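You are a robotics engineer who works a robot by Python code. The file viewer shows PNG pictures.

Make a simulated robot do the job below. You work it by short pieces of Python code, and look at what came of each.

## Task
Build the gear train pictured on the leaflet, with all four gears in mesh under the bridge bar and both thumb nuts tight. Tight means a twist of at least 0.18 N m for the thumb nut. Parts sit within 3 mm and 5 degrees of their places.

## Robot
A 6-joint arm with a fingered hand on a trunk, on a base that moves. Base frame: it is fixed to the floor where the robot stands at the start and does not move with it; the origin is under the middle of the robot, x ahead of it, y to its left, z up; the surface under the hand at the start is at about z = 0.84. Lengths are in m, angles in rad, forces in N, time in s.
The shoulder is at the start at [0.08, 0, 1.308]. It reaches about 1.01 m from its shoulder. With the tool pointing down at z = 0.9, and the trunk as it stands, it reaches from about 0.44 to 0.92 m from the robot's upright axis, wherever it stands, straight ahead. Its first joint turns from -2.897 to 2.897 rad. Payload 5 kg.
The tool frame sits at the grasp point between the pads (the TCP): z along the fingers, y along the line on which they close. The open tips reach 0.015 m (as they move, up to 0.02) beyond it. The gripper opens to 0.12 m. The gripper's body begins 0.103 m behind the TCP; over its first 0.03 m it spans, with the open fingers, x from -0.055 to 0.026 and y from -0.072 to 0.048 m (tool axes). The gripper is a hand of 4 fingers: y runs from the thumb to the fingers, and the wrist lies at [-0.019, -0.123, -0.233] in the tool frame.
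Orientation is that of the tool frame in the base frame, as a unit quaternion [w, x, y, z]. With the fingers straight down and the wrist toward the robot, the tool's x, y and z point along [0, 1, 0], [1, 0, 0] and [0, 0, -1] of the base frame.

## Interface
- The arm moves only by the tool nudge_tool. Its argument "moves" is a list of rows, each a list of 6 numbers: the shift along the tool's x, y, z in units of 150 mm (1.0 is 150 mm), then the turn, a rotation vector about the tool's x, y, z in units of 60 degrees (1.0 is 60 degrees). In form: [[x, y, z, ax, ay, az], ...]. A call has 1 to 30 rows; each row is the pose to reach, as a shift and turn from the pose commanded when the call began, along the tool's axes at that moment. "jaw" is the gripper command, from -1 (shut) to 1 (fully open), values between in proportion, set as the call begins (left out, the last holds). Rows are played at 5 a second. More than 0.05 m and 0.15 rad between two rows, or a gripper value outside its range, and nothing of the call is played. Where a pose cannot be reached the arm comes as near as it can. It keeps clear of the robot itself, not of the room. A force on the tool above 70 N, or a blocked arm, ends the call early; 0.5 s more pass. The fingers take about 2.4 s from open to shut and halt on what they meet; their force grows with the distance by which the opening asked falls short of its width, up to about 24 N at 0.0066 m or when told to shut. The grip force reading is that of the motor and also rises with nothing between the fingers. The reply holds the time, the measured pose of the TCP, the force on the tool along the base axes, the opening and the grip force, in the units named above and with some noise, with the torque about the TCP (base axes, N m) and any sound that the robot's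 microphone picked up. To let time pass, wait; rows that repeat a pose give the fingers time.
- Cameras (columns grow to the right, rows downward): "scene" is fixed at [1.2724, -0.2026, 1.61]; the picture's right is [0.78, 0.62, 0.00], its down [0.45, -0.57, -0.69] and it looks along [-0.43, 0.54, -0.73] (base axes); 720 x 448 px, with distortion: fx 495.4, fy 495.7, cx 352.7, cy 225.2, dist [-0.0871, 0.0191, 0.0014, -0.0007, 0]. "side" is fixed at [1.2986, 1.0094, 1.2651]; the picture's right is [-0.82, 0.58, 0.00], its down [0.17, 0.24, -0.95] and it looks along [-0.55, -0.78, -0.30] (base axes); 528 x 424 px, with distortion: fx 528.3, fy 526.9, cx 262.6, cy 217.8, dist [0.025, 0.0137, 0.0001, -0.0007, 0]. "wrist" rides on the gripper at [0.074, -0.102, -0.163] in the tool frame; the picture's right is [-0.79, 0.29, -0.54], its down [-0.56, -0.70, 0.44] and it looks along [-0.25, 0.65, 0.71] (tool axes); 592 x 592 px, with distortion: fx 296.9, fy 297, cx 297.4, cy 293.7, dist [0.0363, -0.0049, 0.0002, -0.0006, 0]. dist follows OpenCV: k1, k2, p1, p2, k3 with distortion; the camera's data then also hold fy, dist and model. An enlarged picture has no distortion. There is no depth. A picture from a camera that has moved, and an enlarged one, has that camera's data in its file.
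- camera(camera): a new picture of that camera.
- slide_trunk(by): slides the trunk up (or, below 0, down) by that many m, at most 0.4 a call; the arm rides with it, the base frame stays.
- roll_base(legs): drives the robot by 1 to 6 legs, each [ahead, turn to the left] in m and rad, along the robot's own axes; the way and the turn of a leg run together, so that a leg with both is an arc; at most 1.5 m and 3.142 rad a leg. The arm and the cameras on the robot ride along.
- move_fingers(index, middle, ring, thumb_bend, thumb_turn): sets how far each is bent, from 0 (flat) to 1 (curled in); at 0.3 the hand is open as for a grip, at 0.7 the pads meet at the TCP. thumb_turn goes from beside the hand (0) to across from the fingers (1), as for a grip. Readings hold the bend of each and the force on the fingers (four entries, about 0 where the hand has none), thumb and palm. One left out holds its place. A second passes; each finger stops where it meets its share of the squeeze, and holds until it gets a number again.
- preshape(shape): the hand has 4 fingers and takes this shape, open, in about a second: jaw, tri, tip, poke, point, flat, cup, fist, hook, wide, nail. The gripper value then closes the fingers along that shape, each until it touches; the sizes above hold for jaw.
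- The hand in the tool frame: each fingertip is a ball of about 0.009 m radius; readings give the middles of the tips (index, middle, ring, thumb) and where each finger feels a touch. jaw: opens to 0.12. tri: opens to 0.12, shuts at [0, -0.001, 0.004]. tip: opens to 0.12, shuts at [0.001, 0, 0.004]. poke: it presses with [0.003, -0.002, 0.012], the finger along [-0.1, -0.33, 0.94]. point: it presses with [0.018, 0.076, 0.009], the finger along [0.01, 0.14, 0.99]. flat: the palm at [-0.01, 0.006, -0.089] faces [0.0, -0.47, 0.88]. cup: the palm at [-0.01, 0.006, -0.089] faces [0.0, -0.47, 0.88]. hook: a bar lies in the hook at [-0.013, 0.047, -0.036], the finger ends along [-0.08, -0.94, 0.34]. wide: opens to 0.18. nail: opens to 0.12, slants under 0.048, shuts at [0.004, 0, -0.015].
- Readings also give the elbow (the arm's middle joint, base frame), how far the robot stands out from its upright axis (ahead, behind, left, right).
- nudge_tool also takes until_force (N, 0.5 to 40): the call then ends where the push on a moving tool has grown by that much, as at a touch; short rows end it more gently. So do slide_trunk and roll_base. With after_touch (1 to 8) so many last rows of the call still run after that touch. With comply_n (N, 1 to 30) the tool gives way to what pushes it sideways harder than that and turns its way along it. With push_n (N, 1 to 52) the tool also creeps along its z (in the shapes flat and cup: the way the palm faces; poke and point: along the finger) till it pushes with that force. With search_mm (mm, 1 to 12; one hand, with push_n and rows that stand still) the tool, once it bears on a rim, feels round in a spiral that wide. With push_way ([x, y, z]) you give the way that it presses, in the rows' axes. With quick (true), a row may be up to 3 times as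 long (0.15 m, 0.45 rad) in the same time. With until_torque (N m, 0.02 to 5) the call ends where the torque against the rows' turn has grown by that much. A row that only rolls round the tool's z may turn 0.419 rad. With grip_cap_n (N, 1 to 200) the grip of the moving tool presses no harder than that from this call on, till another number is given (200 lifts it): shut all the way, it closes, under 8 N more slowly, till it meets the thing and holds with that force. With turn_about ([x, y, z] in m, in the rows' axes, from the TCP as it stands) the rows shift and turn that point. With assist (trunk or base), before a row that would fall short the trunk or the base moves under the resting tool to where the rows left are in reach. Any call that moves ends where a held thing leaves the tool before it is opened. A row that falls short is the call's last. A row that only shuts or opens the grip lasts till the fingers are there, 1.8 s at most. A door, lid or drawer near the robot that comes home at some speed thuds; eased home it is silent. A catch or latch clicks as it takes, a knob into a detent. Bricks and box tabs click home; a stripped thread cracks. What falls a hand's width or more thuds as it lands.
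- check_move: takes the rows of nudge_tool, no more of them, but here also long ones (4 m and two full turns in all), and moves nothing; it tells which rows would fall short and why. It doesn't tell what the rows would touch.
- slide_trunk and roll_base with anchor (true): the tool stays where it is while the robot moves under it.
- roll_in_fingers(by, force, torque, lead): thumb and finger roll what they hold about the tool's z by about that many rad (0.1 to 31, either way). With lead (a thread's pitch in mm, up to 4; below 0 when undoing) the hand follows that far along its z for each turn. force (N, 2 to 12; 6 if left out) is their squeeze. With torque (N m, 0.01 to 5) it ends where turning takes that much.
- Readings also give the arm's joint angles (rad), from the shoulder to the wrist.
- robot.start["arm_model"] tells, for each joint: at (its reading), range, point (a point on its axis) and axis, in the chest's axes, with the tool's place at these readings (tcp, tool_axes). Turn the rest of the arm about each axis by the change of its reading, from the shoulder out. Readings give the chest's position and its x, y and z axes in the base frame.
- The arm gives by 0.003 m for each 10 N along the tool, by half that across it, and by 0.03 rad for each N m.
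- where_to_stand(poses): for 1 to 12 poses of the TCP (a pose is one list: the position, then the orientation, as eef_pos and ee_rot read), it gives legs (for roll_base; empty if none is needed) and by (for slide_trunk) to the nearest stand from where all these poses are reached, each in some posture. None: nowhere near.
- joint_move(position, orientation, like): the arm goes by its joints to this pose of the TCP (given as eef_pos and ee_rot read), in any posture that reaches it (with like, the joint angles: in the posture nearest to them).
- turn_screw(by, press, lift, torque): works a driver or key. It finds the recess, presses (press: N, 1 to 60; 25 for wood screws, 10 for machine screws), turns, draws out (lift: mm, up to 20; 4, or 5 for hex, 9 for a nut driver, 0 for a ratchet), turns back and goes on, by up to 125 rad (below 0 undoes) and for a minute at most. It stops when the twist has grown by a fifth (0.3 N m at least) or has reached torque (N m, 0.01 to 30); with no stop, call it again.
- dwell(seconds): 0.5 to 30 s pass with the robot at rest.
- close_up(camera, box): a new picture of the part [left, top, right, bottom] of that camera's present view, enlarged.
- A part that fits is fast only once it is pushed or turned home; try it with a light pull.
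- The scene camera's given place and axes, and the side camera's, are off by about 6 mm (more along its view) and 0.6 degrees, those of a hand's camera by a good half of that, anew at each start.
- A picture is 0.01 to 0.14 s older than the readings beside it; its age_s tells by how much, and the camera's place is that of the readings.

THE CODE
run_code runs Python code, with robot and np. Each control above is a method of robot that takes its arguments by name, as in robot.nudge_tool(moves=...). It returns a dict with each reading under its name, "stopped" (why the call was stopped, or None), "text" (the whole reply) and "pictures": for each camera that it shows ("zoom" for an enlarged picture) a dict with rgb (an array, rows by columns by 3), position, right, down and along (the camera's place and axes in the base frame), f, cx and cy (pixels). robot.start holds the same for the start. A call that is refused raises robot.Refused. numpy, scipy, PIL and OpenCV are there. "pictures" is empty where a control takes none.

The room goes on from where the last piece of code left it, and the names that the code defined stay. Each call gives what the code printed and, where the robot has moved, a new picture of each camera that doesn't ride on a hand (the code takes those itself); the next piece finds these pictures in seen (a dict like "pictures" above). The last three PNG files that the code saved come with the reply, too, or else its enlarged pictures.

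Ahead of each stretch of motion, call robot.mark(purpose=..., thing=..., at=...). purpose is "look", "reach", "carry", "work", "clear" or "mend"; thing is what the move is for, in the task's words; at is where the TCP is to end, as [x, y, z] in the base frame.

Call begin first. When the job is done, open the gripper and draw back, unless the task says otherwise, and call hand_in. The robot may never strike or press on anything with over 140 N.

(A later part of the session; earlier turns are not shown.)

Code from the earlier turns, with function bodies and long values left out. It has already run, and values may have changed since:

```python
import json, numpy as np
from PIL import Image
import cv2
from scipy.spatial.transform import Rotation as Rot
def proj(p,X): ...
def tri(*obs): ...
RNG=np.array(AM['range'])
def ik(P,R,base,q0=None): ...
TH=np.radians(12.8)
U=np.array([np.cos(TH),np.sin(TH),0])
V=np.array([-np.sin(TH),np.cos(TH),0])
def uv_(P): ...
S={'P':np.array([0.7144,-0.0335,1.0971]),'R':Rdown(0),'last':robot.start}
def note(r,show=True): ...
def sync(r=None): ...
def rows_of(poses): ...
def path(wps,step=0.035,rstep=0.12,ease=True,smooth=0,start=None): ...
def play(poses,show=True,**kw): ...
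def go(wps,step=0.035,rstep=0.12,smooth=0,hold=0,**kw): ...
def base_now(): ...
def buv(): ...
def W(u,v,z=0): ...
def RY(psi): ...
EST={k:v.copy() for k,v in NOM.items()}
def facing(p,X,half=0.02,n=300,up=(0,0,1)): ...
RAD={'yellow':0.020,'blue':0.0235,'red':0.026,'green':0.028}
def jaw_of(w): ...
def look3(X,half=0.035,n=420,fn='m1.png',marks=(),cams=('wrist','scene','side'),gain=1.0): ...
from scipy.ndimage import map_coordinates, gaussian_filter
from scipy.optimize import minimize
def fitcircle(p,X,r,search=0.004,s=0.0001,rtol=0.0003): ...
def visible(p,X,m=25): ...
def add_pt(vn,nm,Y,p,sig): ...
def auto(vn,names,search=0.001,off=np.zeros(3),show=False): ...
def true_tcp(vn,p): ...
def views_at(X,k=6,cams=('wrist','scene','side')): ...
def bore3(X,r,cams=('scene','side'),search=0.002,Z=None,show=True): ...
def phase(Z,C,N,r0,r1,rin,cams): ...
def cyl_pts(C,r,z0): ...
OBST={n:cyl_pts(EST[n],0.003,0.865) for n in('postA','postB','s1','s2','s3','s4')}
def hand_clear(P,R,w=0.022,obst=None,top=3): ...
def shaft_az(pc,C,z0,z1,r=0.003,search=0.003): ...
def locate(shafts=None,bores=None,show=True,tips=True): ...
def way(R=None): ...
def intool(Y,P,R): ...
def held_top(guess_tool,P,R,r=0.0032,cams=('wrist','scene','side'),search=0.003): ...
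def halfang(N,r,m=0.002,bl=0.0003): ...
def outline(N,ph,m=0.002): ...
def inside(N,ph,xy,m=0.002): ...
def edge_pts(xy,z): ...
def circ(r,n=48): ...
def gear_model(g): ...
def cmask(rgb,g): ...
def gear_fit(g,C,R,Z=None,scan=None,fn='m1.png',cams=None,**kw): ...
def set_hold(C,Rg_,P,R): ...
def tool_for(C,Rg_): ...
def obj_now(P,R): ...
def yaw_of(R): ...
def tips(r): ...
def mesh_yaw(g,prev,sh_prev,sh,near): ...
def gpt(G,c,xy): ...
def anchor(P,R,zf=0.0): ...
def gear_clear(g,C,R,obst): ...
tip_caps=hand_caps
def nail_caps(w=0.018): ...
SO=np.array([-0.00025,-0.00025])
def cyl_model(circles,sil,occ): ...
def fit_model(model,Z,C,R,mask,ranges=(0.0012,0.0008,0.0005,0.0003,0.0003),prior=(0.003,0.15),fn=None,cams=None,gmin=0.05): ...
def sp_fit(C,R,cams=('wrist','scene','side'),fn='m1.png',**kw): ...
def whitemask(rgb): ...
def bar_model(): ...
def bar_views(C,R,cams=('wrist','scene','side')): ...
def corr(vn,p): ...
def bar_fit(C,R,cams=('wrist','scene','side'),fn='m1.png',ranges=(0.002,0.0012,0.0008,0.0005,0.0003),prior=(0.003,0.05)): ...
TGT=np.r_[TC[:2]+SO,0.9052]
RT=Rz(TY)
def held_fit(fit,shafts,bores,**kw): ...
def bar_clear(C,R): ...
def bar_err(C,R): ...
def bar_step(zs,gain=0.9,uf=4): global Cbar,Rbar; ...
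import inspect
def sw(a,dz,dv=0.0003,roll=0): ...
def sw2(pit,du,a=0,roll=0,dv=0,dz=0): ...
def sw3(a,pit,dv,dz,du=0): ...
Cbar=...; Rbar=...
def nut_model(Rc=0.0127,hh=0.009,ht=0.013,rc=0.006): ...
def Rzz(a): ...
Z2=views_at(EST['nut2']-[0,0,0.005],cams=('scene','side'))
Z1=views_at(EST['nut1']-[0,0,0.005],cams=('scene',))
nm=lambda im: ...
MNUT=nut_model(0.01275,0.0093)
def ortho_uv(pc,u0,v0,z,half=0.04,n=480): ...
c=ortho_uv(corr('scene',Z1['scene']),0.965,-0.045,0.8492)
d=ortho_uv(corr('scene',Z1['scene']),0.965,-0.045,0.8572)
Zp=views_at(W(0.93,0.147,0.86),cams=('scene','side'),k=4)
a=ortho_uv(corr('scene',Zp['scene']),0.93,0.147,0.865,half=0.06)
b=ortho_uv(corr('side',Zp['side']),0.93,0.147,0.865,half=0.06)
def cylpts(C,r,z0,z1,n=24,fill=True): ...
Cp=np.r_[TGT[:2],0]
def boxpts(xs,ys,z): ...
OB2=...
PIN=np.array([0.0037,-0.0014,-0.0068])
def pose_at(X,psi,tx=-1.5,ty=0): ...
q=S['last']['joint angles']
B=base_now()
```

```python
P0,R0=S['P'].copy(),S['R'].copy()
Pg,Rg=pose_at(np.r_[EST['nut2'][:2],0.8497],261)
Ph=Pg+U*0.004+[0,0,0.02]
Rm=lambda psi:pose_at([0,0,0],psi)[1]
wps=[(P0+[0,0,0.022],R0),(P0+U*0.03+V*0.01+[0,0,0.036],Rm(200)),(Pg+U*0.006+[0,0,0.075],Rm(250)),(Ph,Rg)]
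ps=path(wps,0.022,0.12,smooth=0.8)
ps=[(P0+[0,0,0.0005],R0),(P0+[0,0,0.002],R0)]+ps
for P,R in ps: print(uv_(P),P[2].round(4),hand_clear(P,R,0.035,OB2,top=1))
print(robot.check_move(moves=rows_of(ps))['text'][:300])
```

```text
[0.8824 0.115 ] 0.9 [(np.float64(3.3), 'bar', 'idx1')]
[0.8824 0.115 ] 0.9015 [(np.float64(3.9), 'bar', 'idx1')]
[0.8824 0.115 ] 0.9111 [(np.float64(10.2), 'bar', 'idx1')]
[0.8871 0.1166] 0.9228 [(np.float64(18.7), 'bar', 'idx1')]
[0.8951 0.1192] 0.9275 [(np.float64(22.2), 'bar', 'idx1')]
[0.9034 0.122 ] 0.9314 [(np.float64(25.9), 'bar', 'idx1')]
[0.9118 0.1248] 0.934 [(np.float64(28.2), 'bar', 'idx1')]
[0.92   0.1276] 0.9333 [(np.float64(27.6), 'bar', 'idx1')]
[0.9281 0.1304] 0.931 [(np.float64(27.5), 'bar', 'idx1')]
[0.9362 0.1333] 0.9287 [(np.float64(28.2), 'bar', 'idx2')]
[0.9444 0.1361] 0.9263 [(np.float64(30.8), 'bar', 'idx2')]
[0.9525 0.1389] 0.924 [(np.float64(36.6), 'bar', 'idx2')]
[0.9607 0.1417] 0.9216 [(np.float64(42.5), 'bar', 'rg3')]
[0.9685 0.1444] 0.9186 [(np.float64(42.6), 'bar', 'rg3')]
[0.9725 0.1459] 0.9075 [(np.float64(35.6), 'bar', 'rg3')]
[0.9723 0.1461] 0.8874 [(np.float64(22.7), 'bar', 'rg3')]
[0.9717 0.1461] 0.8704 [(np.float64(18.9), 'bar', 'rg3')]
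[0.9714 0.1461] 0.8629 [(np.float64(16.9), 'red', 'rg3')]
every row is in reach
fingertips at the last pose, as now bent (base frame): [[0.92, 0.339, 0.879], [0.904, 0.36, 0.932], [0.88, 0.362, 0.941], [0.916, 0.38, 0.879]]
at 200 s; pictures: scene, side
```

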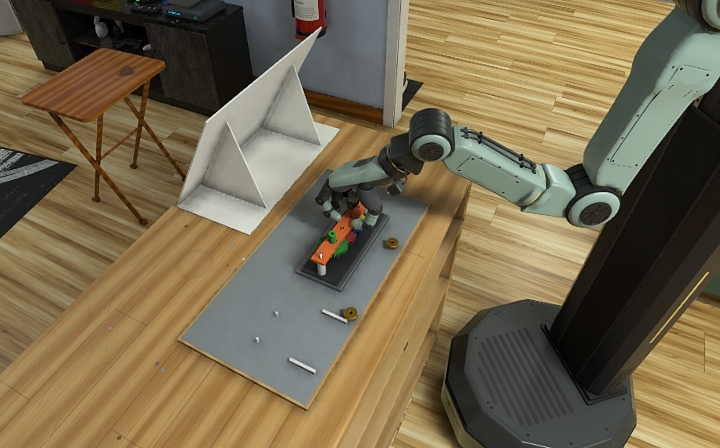

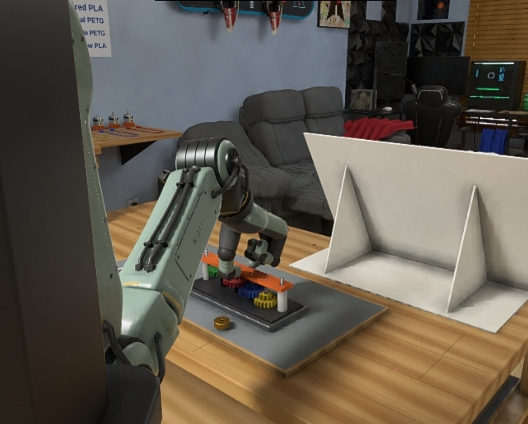

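```python
robot.mark(purpose='clear',thing='bridge bar',at=[float(x) for x in P0+[0,0,0.02]])
r=play([(P0+[0,0,0.0005],R0),(P0+[0,0,0.0015],R0),(P0+[0,0,0.008],R0),(P0+[0,0,0.02],R0)],jaw=jaw_of(0.035));tips(r)
robot.mark(purpose='reach',thing='thumb nut',at=[float(x) for x in Pg])
r=go([(P0+U*0.03+V*0.01+[0,0,0.032],Rm(200)),(Pg+U*0.006+[0,0,0.07],Rm(250)),(Ph,Rg)],step=0.022,rstep=0.13,smooth=0.8);tips(r)
Cbar,Rbar=bar_fit(Cbar,Rbar,cams=('scene','side'),fn='m2.png');bar_err(Cbar,Rbar)
SHAFT={'postA':(0.913,0.921),'postB':(0.913,0.921)};STATIC=['nut1','nut2','hub']
p,P,R=locate()
Image.fromarray(p['rgb']).save('m3.png')
G=look3(EST['nut2']+[0,0,0.008],half=0.045,fn='m1.png',gain=1.2)
```

```text
t 202.1 pos [0.836, 0.3063, 0.919] F [0.1, 0.0, -0.2] T [0.03, 0.0, 0.04] w 0.035 gf 0.0 stop None
    joints allow a turn about the tool's z of: [0.873, -2.094]
   tips [0.0035, 0.0275, -0.0155] [0.0027, -0.0275, -0.0149] ff [0.1, 0.0, 0.0, 0.1, 0.0, 0.1]
t 205.3 pos [0.9154, 0.3572, 0.8643] F [0.1, -0.1, -0.7] T [0.02, 0.0, 0.04] w 0.035 gf 0.1 stop None
    joints allow a turn about the tool's z of: [2.269, -0.524]
   tips [0.0035, 0.0275, -0.0155] [0.0027, -0.0275, -0.0149] ff [0.1, 0.0, 0.0, 0.0, 0.1, 0.0]
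bar bottom [0.8379 0.3008 0.9049] [0.8837 0.1077] heading -91.86 pitch (big end up) -0.03 roll -0.07 {'n': {'scene_0': 302, 'scene_1': 310, 'side_0': 183, 'side_1': 28}, 'med': 0.002, 'sd': array([0.05, 0.07, 0.07, 0.06, 0.16, 0.04])}
   postB hole off uv mm [ 0.58 -0.07] z 0.905
   s1 hole off uv mm [0.44 0.16] z 0.9049
   postA hole off uv mm [0.12 0.14] z 0.9049
locate [('a:postB', np.float64(0.0)), ('t:postB', np.float64(0.2)), ('b:nut1', np.float64(0.0)), ('b:nut2', np.float64(0.0))] 
  true-read mm [0.7 0.2 0.5] true-cmd mm [ 0.8 -0.6  0.7] rot [-0.06 -0.24 -0.1 ] P [0.9157 0.3571 0.8636]
at 205 s; pictures: scene, side, m2.png, m3.png, m1.png
```

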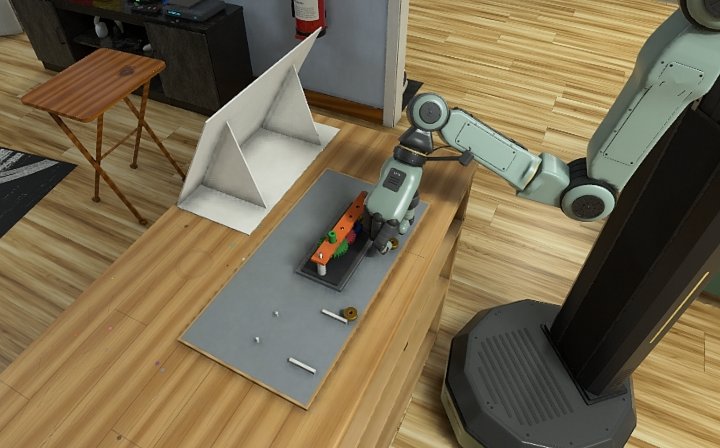

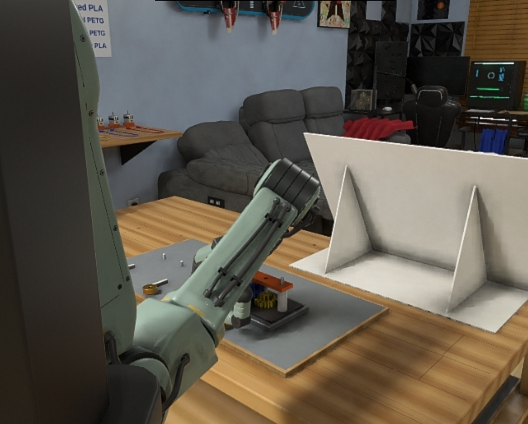

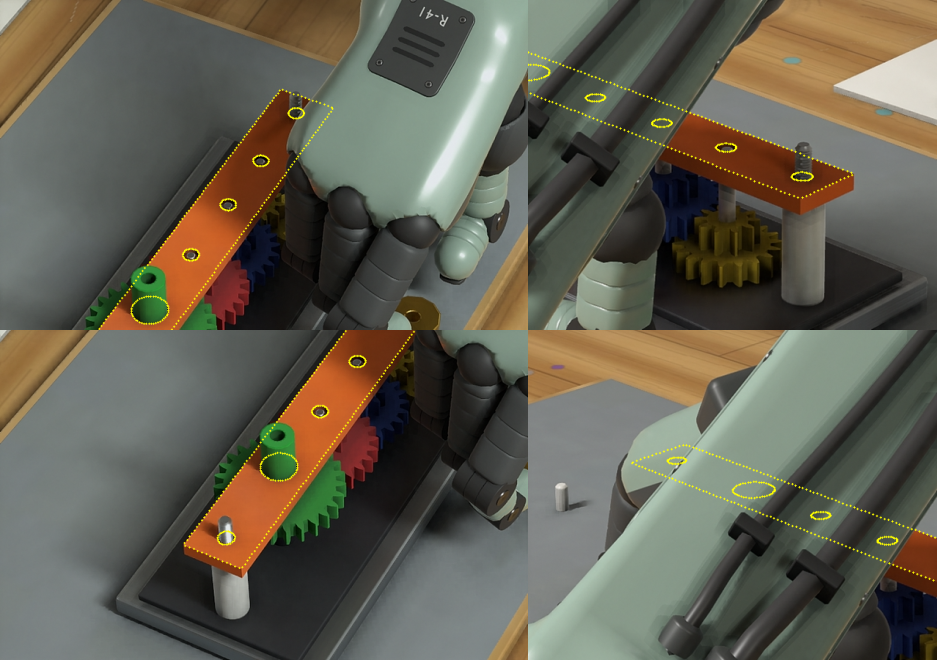

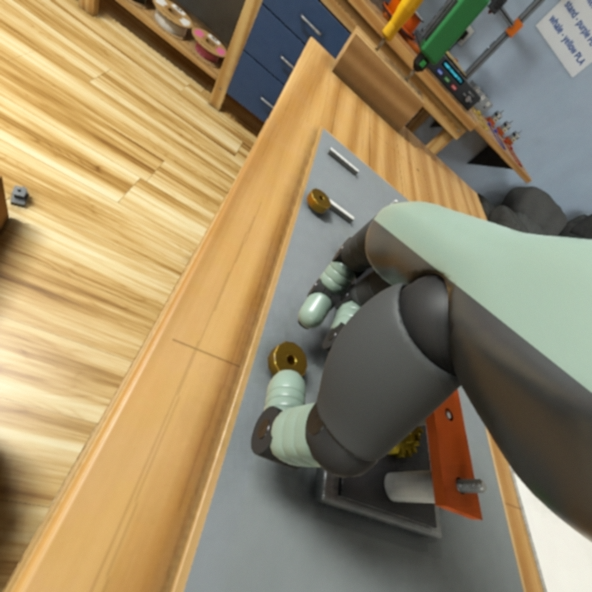

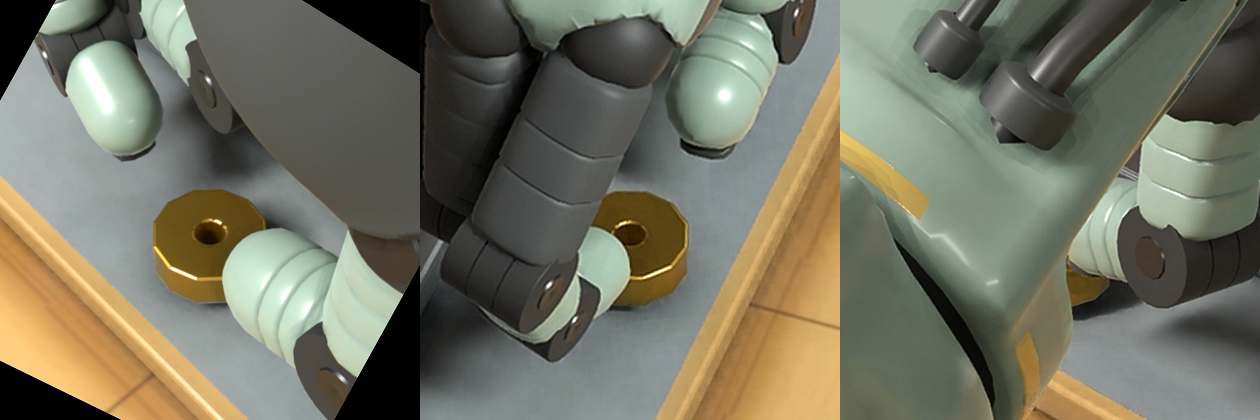

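```python
def fit_ball(pc,X,r,arc=None,search=0.003):
    # fit a circle (silhouette) in a facing view; returns the ray point
    half=r+search+0.003;n=400;im,(O,a,b)=facing(pc,X,half,n);s=2*half/n
    L=np.log(gaussian_filter(im.astype(float),(1.5,1.5,0))+15);gy,gx=np.gradient(L,axis=(0,1))
    an=np.radians(np.linspace(*arc,50));ca,sa=np.cos(an),-np.sin(an)
    def sc(c):
        xs=c[0]+c[2]*ca;ys=c[1]+c[2]*sa
        g=np.stack([map_coordinates(gx[...,k],[ys,xs],order=1)*ca+map_coordinates(gy[...,k],[ys,xs],order=1)*sa for k in range(3)],1)
        return np.sqrt(np.linalg.norm(g,axis=1)+1e-4).mean()
    k=int(search/s);best=max((sc((200+i,200+j,r/s)),200+i,200+j) for i in range(-k,k+1,2) for j in range(-k,k+1,2))
    o=minimize(lambda c:-sc(c)+0.002*((c[2]*s-r)/0.0003)**2,[best[1],best[2],r/s],method='Nelder-Mead',options=dict(initial_simplex=np.array([best[1],best[2],r/s])+np.vstack([np.zeros(3),np.eye(3)*1.5])));c=o.x
    im=im.copy();cv2.circle(im,(int(c[0]),int(c[1])),int(c[2]),(255,0,0),1);cv2.circle(im,(200,200),2,(255,0,255),-1)
    return O+a*c[0]+b*c[1],c[2]*s,im
ft=np.array(S['last']['fingertips']);Xi=P+R@(ft[0]+[0.001,-0.0015,0]);Xt=P+R@(ft[3]+[0.001,-0.0015,0])
Zf=views_at((Xi+Xt)/2,cams=('wrist','scene'));ims=[];ob={'i':[],'t':[]}
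for c,k,X,r_,arc in (('wrist','i',Xi,0.009,(-150,30)),('wrist','t',Xt,0.01,(70,220)),('scene','t',Xt,0.01,(150,340)),('scene','i',Xi,0.009,(-30,90))):
    pc=corr(c,Zf[c]);Y,rr,im=fit_ball(pc,X,r_,arc);ims.append(im);ob[k].append((pc,proj(pc,Y)[0]));print(c,k,round(rr*1e3,2))
for k in ob:
    Y,res=tri(*ob[k]);print(k,intool(Y,P,R),res,Y)
Image.fromarray(np.hstack(ims)).save('m1.png')
```

```text
wrist i 8.58
wrist t 9.95
scene t 10.0
scene i 8.66
i [ 0.0037  0.0248 -0.0149] [0.0, 0.0] [0.9209 0.3329 0.8792]
t [ 0.004  -0.029  -0.0171] [0.0002, 0.0002] [0.9177 0.3867 0.8799]
at 205 s; pictures: m1.png
```

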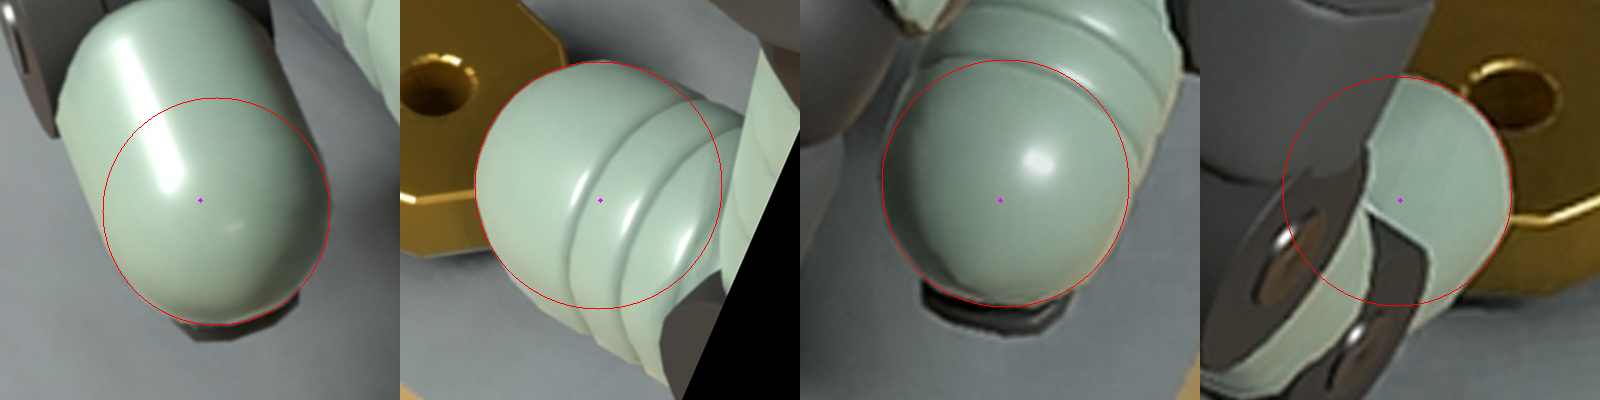

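```python
anchor(P,R,0.5)
Pg,Rg=pose_at(np.r_[EST['nut2'][:2]+[-0.0001,0],0.8492],261)
d=Pg-S['P'];print(d)
ps=[(Pg+np.r_[-0.35*d[:2],0.016],Rg),(Pg+[0,0,0.011],Rg),(Pg+[0,0,0.006],Rg),(Pg+[0,0,0.003],Rg),(Pg+[0,0,0.001],Rg)]
r=play(ps,until_force=3);tips(r)
p,P,R=locate()
print('nut in tool',intool(EST['nut2'],P,R))
G=look3(EST['nut2']+[0,0,-0.004],half=0.035,fn='m1.png',gain=1.2)
```

```text
[-0.0048 -0.0002 -0.0208]
t 206.7 pos [0.9119, 0.3572, 0.8437] F [0.2, -0.1, -0.1] T [-0.02, 0.02, 0.0] w 0.0356 gf 0.1 stop None
    touch: [[0.0081, 0.0218, -0.0054], -, -, -]
    joints allow a turn about the tool's z of: [2.443, -0.524]
   tips [0.0035, 0.0275, -0.0155] [0.0027, -0.0275, -0.0149] ff [0.4, 0.0, 0.1, 0.0, 0.0, 0.0]
locate [('a:postB', np.float64(0.0)), ('t:postB', np.float64(0.2)), ('b:nut1', np.float64(0.0)), ('b:nut2', np.float64(0.0))] 
  true-read mm [ 0.6 -0.3 -0.1] true-cmd mm [ 0.  -0.2 -0.5] rot [0.39 0.   0.31] P [0.9109 0.3566 0.8429]
nut in tool [ 0.0038 -0.0014 -0.0188]
at 207 s; pictures: scene, side, m1.png
```

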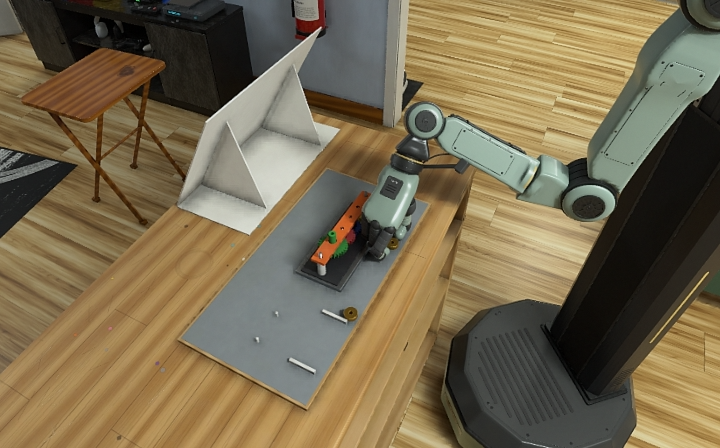

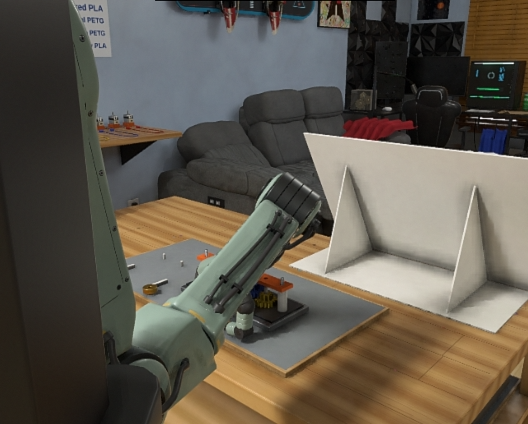

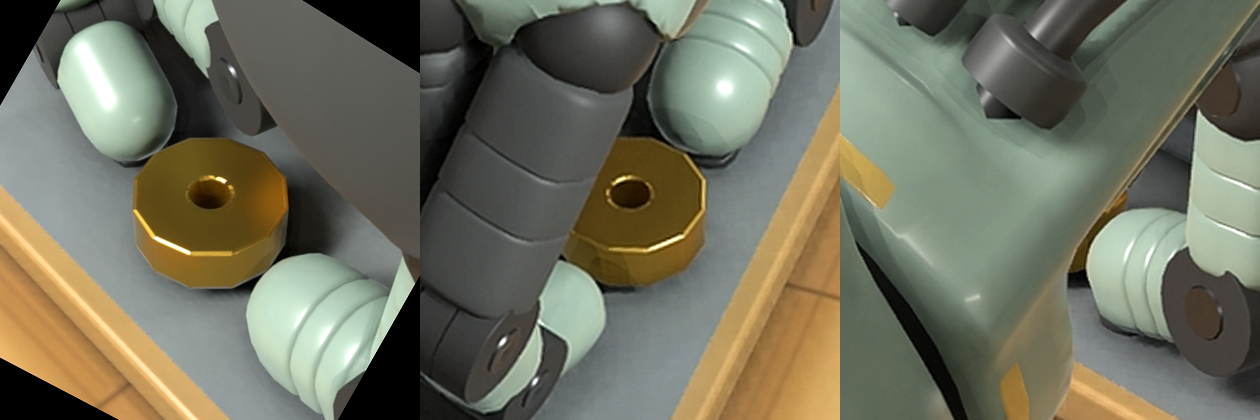

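```python
P0,R0=S['P'].copy(),S['R'].copy()
r=robot.nudge_tool(moves=[[0]*6]*3,jaw=-1,grip_cap_n=8,push_n=2,push_way=way());note(r);tips(r)
sync(r);S['R']=R0
p,P,R=locate(bores=['nut1'])
def nut_fit(C,Rn,cams=('wrist','scene'),fn='m1.png',ranges=(0.002,0.0012,0.0008,0.0005,0.0003,0.0003),prior=(0.003,0.1)):
    Z=views_at(C+Rn[:,2]*0.008,cams=cams)
    C,Rn,info=fit_model(MNUT,Z,C,Rn,nm,fn=fn,gmin=0.03,ranges=ranges,prior=prior)
    print('nut bottom',C,uv_(C),'yaw',round(np.degrees(yaw_of(Rn)-TH),1),'tilt uv deg',np.degrees(uv_(Rn[:,2])).round(1),info);return C,Rn
Cn,Rn=nut_fit(EST['nut2']-[0,0,0.0128],Rzz(TH+np.radians(19.5)))
print('in tool',intool(Cn,P,R))
```

```text
t 208.7 pos [0.9124, 0.3577, 0.8433] F [-0.1, -0.3, 2.6] T [-0.04, -0.02, -0.02] w 0.019 gf 7.8 stop None
    mean force: [-0.43, -0.55, 1.52]
    touch: [[0.005, 0.011, -0.0128], -, -, [0.0039, -0.013, -0.0168]]
    joints allow a turn about the tool's z of: [2.443, -0.524]
   tips [0.0039, 0.0163, -0.0144] [0.0022, -0.0218, -0.017] ff [9.7, 0.1, 0.0, 0.1, 7.7, 0.0]
locate [('a:postB', np.float64(0.0)), ('b:nut1', np.float64(0.0))] 
  true-read mm [0.3 1.2 0.1] true-cmd mm [-1.2 -0.4 -0.4] rot [0.39 0.14 0.31] P [0.9112 0.3573 0.8429]
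nut bottom [0.9155 0.3595 0.8493] [0.9724 0.1478] yaw 20.6 tilt uv deg [-1.4  0.7] {'n': {'wrist': 56, 'scene': 52}, 'med': 0.08, 'sd': array([0.16, 0.22, 0.15, 0.84, 0.74, 1.31])}
in tool [ 0.0045 -0.0018 -0.0064]
at 209 s; pictures: scene, side, m1.png
```

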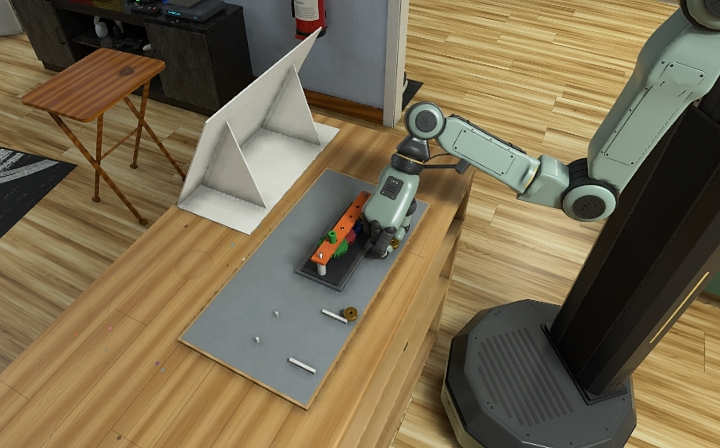

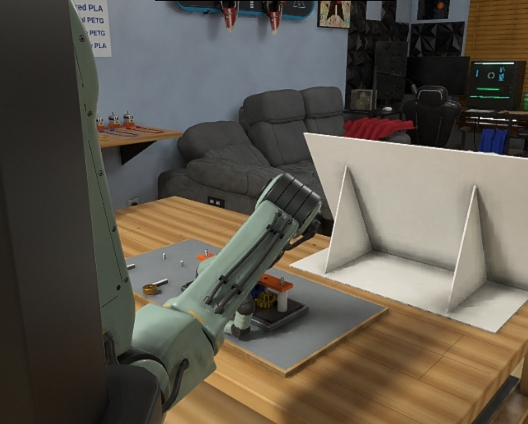

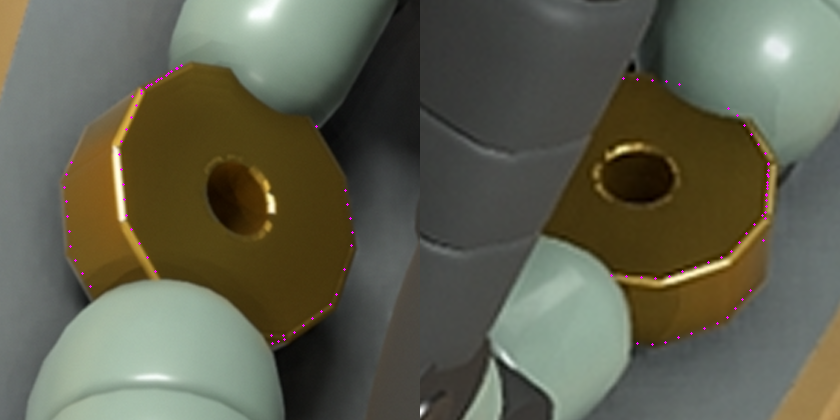

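```python
anchor(P,R,0.5)
set_hold(Cn,Rzz(TH+np.radians(20.6)),P,R)
AX={n:np.r_[EST[n][:2]+SO,EST[n][2]] for n in ('postA','postB')}
P0,R0=S['P'].copy(),S['R'].copy()
Rt=Rzz(TH+np.radians(20.6-71))
Ph,Rh=tool_for(AX['postB']+[0,0,0.007],Rt)
mid=lambda a:Rzz(np.radians(a))@R0
ps=[(P0+[0,0,0.005],R0),(P0+[0,0,0.013],R0)]
ps+=path([(P0+[0,0,0.07],mid(-10)),((P0+Ph)/2*[1,1,0]+[0,0,0.945],mid(-40)),(Ph+[0,0,0.012],mid(-66)),(Ph,Rh)],0.02,0.12,smooth=0.8,start=ps[-1])
print(min((hand_clear(P_,R_,0.02,OB2,top=1)[0] for P_,R_ in ps)),len(ps))
robot.mark(purpose='carry',thing='thumb nut',at=[float(x) for x in Ph-[0,0,0.009]])
r=play(ps);tips(r)
STATIC=['nut1','hub']
p,P,R=locate(shafts=['postA'])
Cn,Rn=obj_now(P,R);print(Cn)
Cn,Rn=nut_fit(Cn,Rn,cams=('wrist','scene','side'),ranges=(0.003,0.002,0.0012,0.0008,0.0005,0.0003))
print('in tool',intool(Cn,P,R),'off uv mm',uv_(Cn-AX['postB'])*1000)
G=look3(AX['postB']+[0,0,0.008],half=0.03,fn='m2.png',gain=1.2,marks=[AX['postB']])
Image.fromarray(p['rgb']).save('m3.png')
```

```text
(np.float64(5.8), 'blue', 'rg3') 15
t 212.1 pos [0.8181, 0.3949, 0.9217] F [0.8, 0.2, -0.7] T [0.01, 0.02, -0.01] w 0.0177 gf 7.9 stop None
    touch: [[0.0041, 0.0117, -0.0152], -, -, [0.0038, -0.0124, -0.016]]
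    joints allow a turn about the tool's z of: [1.222, -1.396]
   tips [0.0039, 0.0163, -0.0144] [0.0029, -0.0209, -0.0164] ff [7.5, 0.0, 0.0, 0.0, 7.4, 0.0]
locate [('a:postA', np.float64(0.1)), ('t:postA', np.float64(0.4)), ('b:hub', np.float64(0.2))] 
  true-read mm [-0.4  0.1  0.6] true-cmd mm [-0.2  1.  -1.6] rot [-0.4   0.15 -0.36] P [0.816  0.3961 0.922 ]
[0.8195 0.3928 0.9284]
nut bottom [0.8196 0.393  0.9275] [0.8863 0.2016] yaw -50.8 tilt uv deg [2.8 0.4] {'n': {'wrist': 56, 'scene': 66, 'side': 44}, 'med': 0.081, 'sd': array([0.15, 0.11, 0.08, 0.43, 0.55, 1.29])}
in tool [ 0.0043 -0.002  -0.0055] off uv mm [0.1938 1.2217]
at 212 s; pictures: scene, side, m1.png, m2.png, m3.png
```

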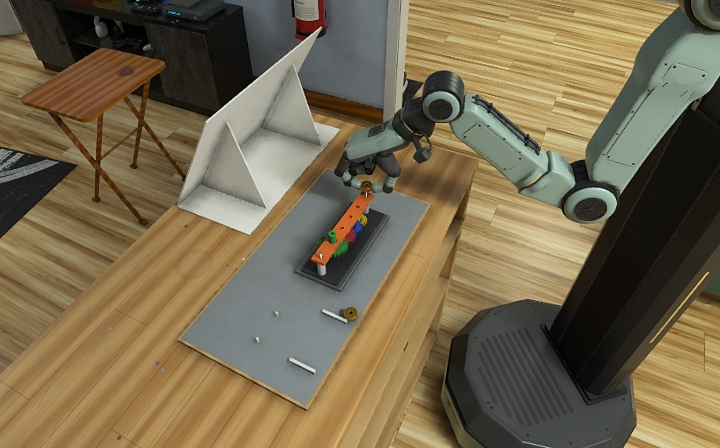

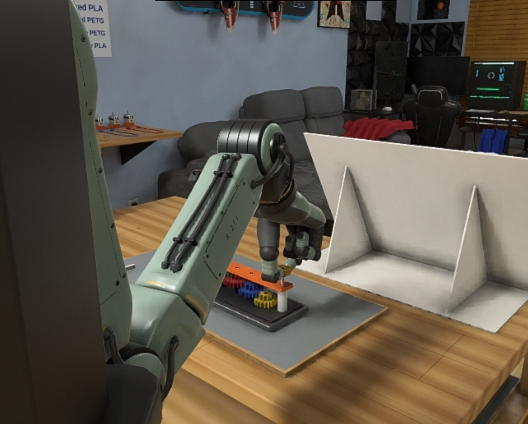

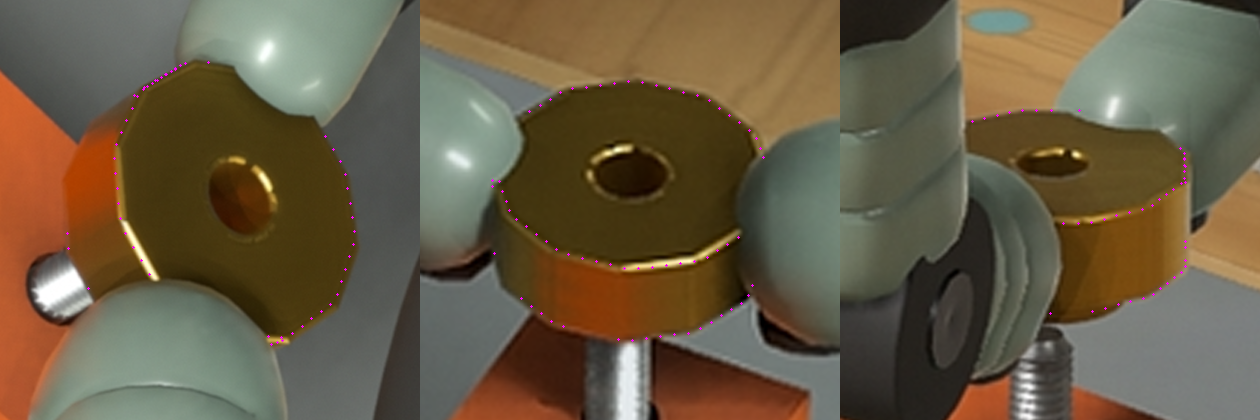

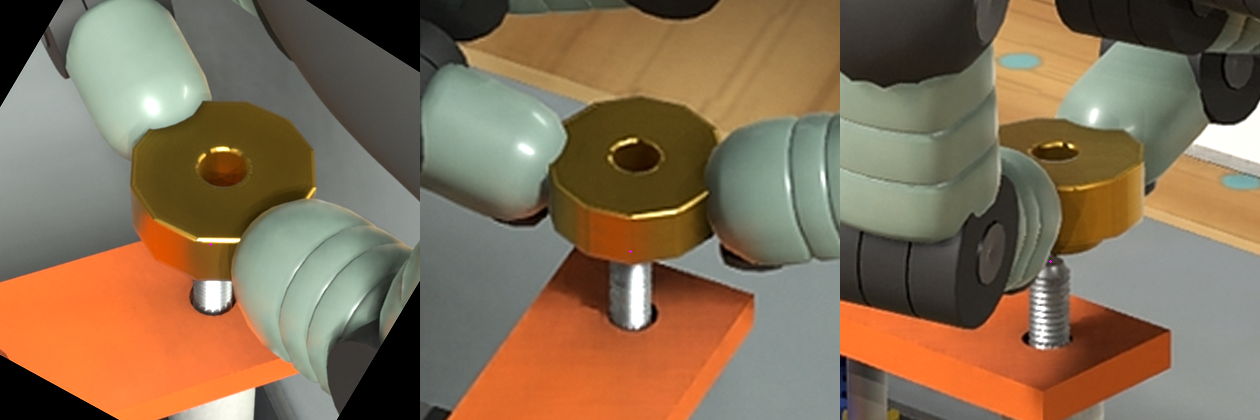

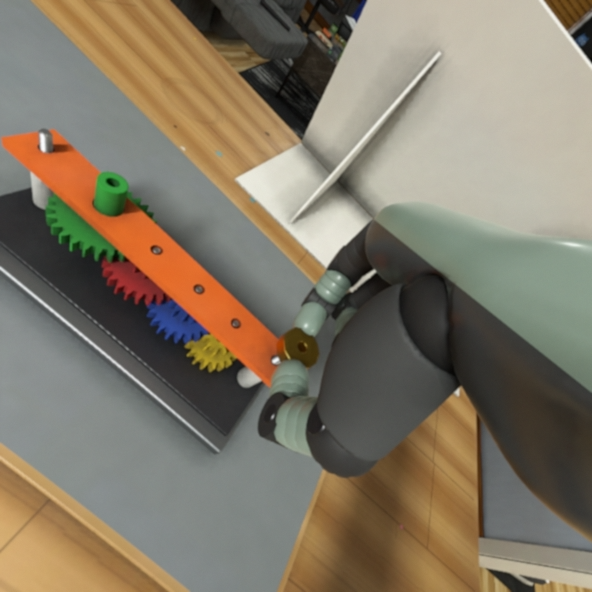

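```python
print('tool tilt uv',np.degrees(uv_(-R[:,2])))
def nut_step(post,zs,gain=0.85,tilt_gain=0.0,uf=None,cams=('scene','side'),aim=(0,0)):
    global Cn,Rn
    P0,R0=S['P'].copy(),S['R'].copy()
    dxy=gain*(AX[post][:2]+aim-Cn[:2]);Q=Rot.from_rotvec(tilt_gain*np.cross(Rn[:,2],[0,0,1.])).as_matrix()
    off=Q@(Ptrue-Cn)-(Ptrue-Cn)
    kw={} if uf is None else dict(until_force=uf)
    r=play([(P0+off+np.r_[dxy,z-Cn[2]],Q@R0) for z in zs],**kw);tips(r)
    C0=Cn+S['P']-P0-off
    Cn,Rn=nut_fit(C0,Q@Rn,cams=cams,ranges=(0.002,0.0012,0.0008,0.0005,0.0003,0.0003))
    print('off uv mm',uv_(Cn-AX[post])*1000,'above tip',round((Cn[2]-AX[post][2])*1000,1))
    return r
Ptrue=P.copy()
r=nut_step('postB',[0.9262,0.9252],tilt_gain=0.72)
p,P,R=locate(shafts=['postA']);Ptrue=P.copy();print('tool tilt uv',np.degrees(uv_(-R[:,2])),'in tool',intool(Cn,P,R))
G=look3(AX['postB']+[0,0,0.004],half=0.02,fn='m2.png',gain=1.2,marks=[AX['postB']])
```

```text
tool tilt uv [1.3363 0.4387]
t 212.9 pos [0.816, 0.3938, 0.9201] F [0.2, 0.6, -0.1] T [0.01, 0.0, 0.01] w 0.0177 gf 8.2 stop None
    touch: [[0.0035, 0.0108, -0.0151], -, -, [0.0033, -0.0137, -0.0155]]
    joints allow a turn about the tool's z of: [1.047, -1.396]
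   tips [0.0039, 0.0163, -0.0144] [0.0029, -0.0209, -0.0164] ff [7.3, 0.1, 0.2, 0.1, 7.4, 0.0]
nut bottom [0.8199 0.3927 0.9249] [0.8865 0.2014] yaw -50.9 tilt uv deg [0.7 0.4] {'n': {'scene': 67, 'side': 39}, 'med': 0.118, 'sd': array([0.19, 0.2 , 0.1 , 0.61, 0.79, 1.99])}
off uv mm [0.3783 0.9245] above tip 1.9
locate [('a:postA', np.float64(0.1)), ('t:postA', np.float64(0.2)), ('b:hub', np.float64(0.1))] 
  true-read mm [-0.3  0.5  0.1] true-cmd mm [-1.3  1.4 -2. ] rot [-0.25  0.23 -0.15] P [0.8152 0.3956 0.9192]
tool tilt uv [-0.6571 -0.0026] in tool [ 0.0045 -0.0032 -0.0056]
at 213 s; pictures: scene, side, m1.png, m2.png
```

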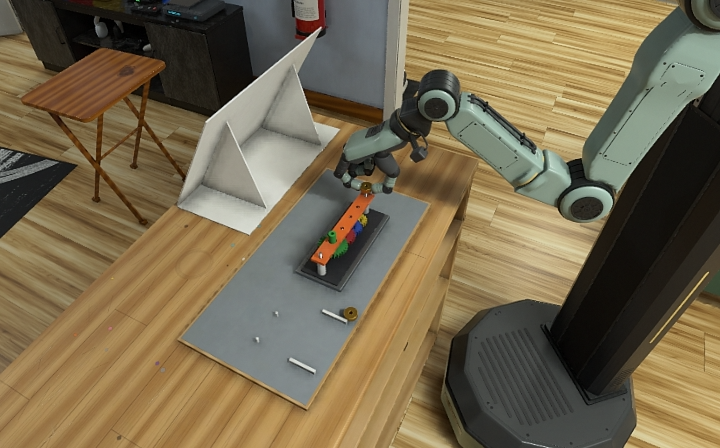

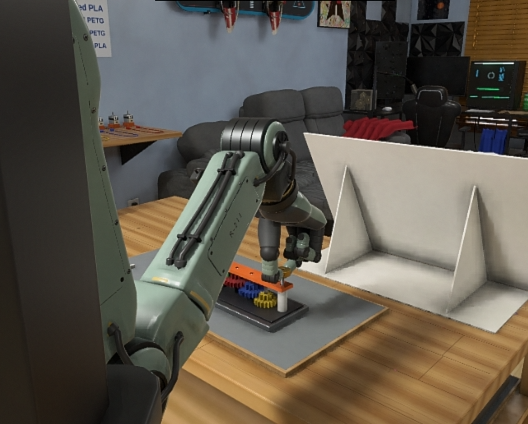

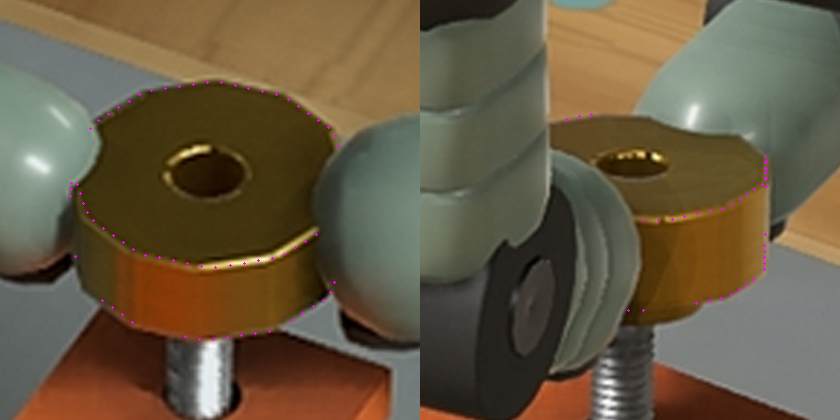

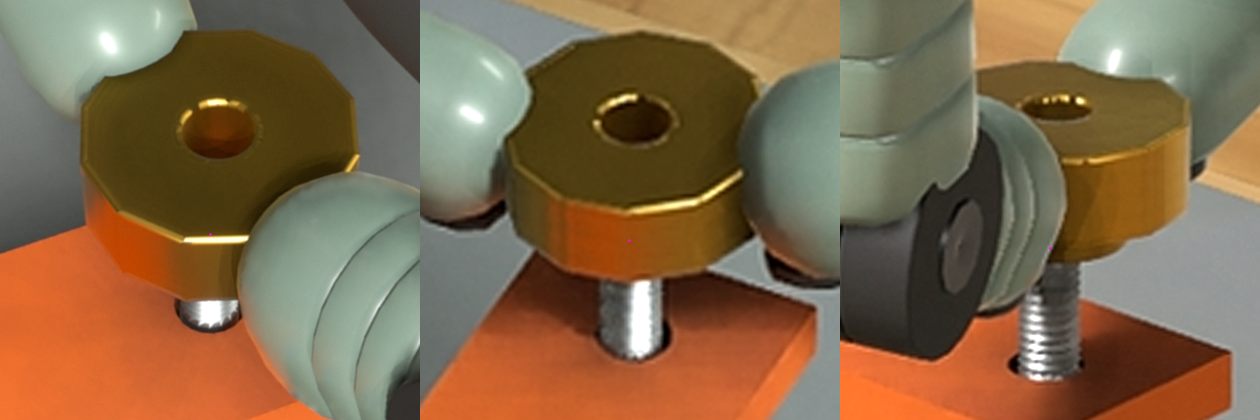

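```python
Y,_=bore3(Cn+Rn[:,2]*0.013,0.0032);print('top off',uv_(Y-AX['postB'])*1000)
r=nut_step('postB',[0.9242,0.9232,0.9222,0.9212,0.9202,0.9192],gain=0.8,uf=2.5)
p,P,R=locate(shafts=['postA']);Ptrue=P.copy();print('tool tilt uv',np.degrees(uv_(-R[:,2])),'in tool',intool(Cn,P,R))
G=look3(AX['postB']+[0,0,0.002],half=0.02,fn='m2.png',gain=1.2,marks=[AX['postB']])
```

```text
scene [ 0.03 -0.46] 3.19 0.54
  side [-0.18  0.17] 3.16 0.42
  -> [0.8197 0.3927 0.9377] [0.8863 0.2014] [0.0001, 0.0001]
top off [0.229  0.9423]
t 214.6 pos [0.8177, 0.3938, 0.9146] F [0.4, 0.2, -0.9] T [0.0, 0.0, -0.01] w 0.0177 gf 7.8 stop None
    touch: [[0.0044, 0.0114, -0.0144], -, -, [0.0044, -0.0131, -0.0162]]
    joints allow a turn about the tool's z of: [1.047, -1.396]
   tips [0.0039, 0.0163, -0.0144] [0.0029, -0.0209, -0.0164] ff [7.5, 0.0, 0.0, 0.0, 7.5, 0.0]
nut bottom [0.82   0.3921 0.9198] [0.8865 0.2007] yaw -51.6 tilt uv deg [0.6 2.8] {'n': {'scene': 63, 'side': 37}, 'med': 0.147, 'sd': array([0.2 , 0.18, 0.1 , 0.54, 0.72, 2.26])}
off uv mm [0.4343 0.2973] above tip -3.1
locate [('a:postA', np.float64(0.1)), ('t:postA', np.float64(0.2)), ('b:hub', np.float64(0.1))] 
  true-read mm [-1.   0.5  0.7] true-cmd mm [-0.2  2.5 -0.5] rot [-0.15  0.34 -0.3 ] P [0.8161 0.3959 0.915 ]
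tool tilt uv [-0.5782 -0.1253] in tool [ 0.005  -0.0023 -0.0048]
at 215 s; pictures: scene, side, m1.png, m2.png
```

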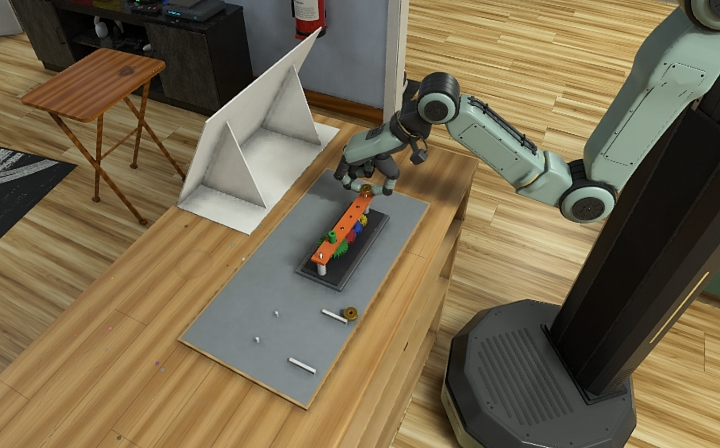

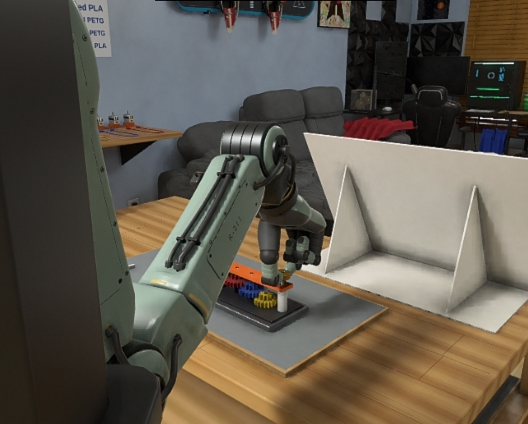

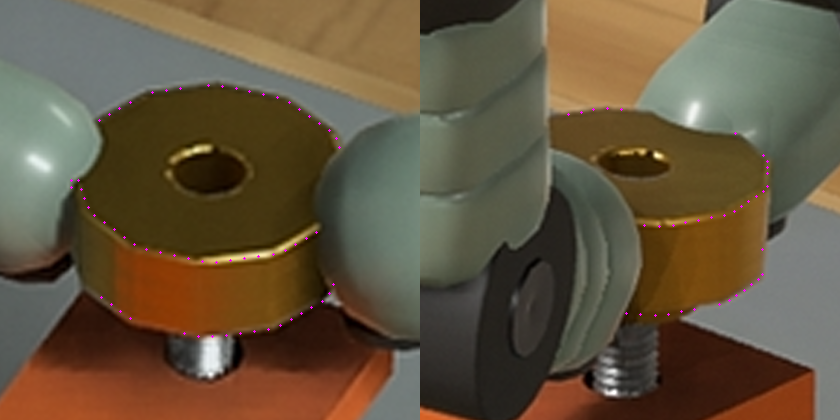

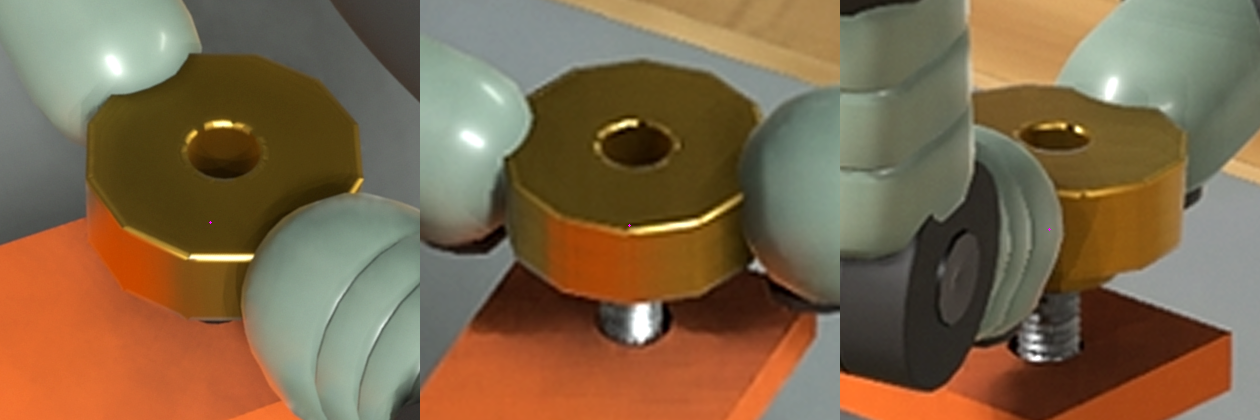

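```python
top=Cn+Rn[:,2]*0.009;print(uv_(top-AX['postB'])*1000)
aim=-(top-Cn)[:2]
r=nut_step('postB',[0.9194,0.9186,0.9178,0.917,0.9162,0.9154],gain=0.9,uf=2.5,aim=aim)
p,P,R=locate(shafts=['postA']);Ptrue=P.copy();print('tool tilt uv',np.degrees(uv_(-R[:,2])),'in tool',intool(Cn,P,R))
G=look3(AX['postB']+[0,0,0.000],half=0.02,fn='m2.png',gain=1.2,marks=[AX['postB']])
```

```text
[0.5214 0.7316]
t 216.0 pos [0.8172, 0.392, 0.9099] F [1.2, 1.2, -1.2] T [-0.02, 0.02, 0.02] w 0.0176 gf 8.2 stop None
    touch: [[0.0044, 0.0104, -0.0148], -, -, [0.0039, -0.0141, -0.0158]]
    joints allow a turn about the tool's z of: [1.222, -1.396]
   tips [0.0039, 0.0163, -0.0144] [0.0029, -0.0209, -0.0164] ff [7.2, 0.0, 0.1, 0.1, 8.4, 0.0]
nut bottom [0.8195 0.3914 0.916 ] [0.8859 0.2001] yaw -51.1 tilt uv deg [ 1.4 -0.2] {'n': {'scene': 66, 'side': 37}, 'med': 0.137, 'sd': array([0.18, 0.22, 0.1 , 0.66, 0.75, 1.96])}
off uv mm [-0.2323 -0.3553] above tip -6.9
locate [('a:postA', np.float64(0.1)), ('t:postA', np.float64(0.2)), ('b:hub', np.float64(0.1))] 
  true-read mm [-1.1  1.4  0.3] true-cmd mm [-0.7  1.6 -0.3] rot [-0.2   0.28 -0.27] P [0.8153 0.3942 0.9108]
tool tilt uv [-0.6172 -0.0619] in tool [ 0.0043 -0.0029 -0.0052]
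at 216 s; pictures: scene, side, m1.png, m2.png
```

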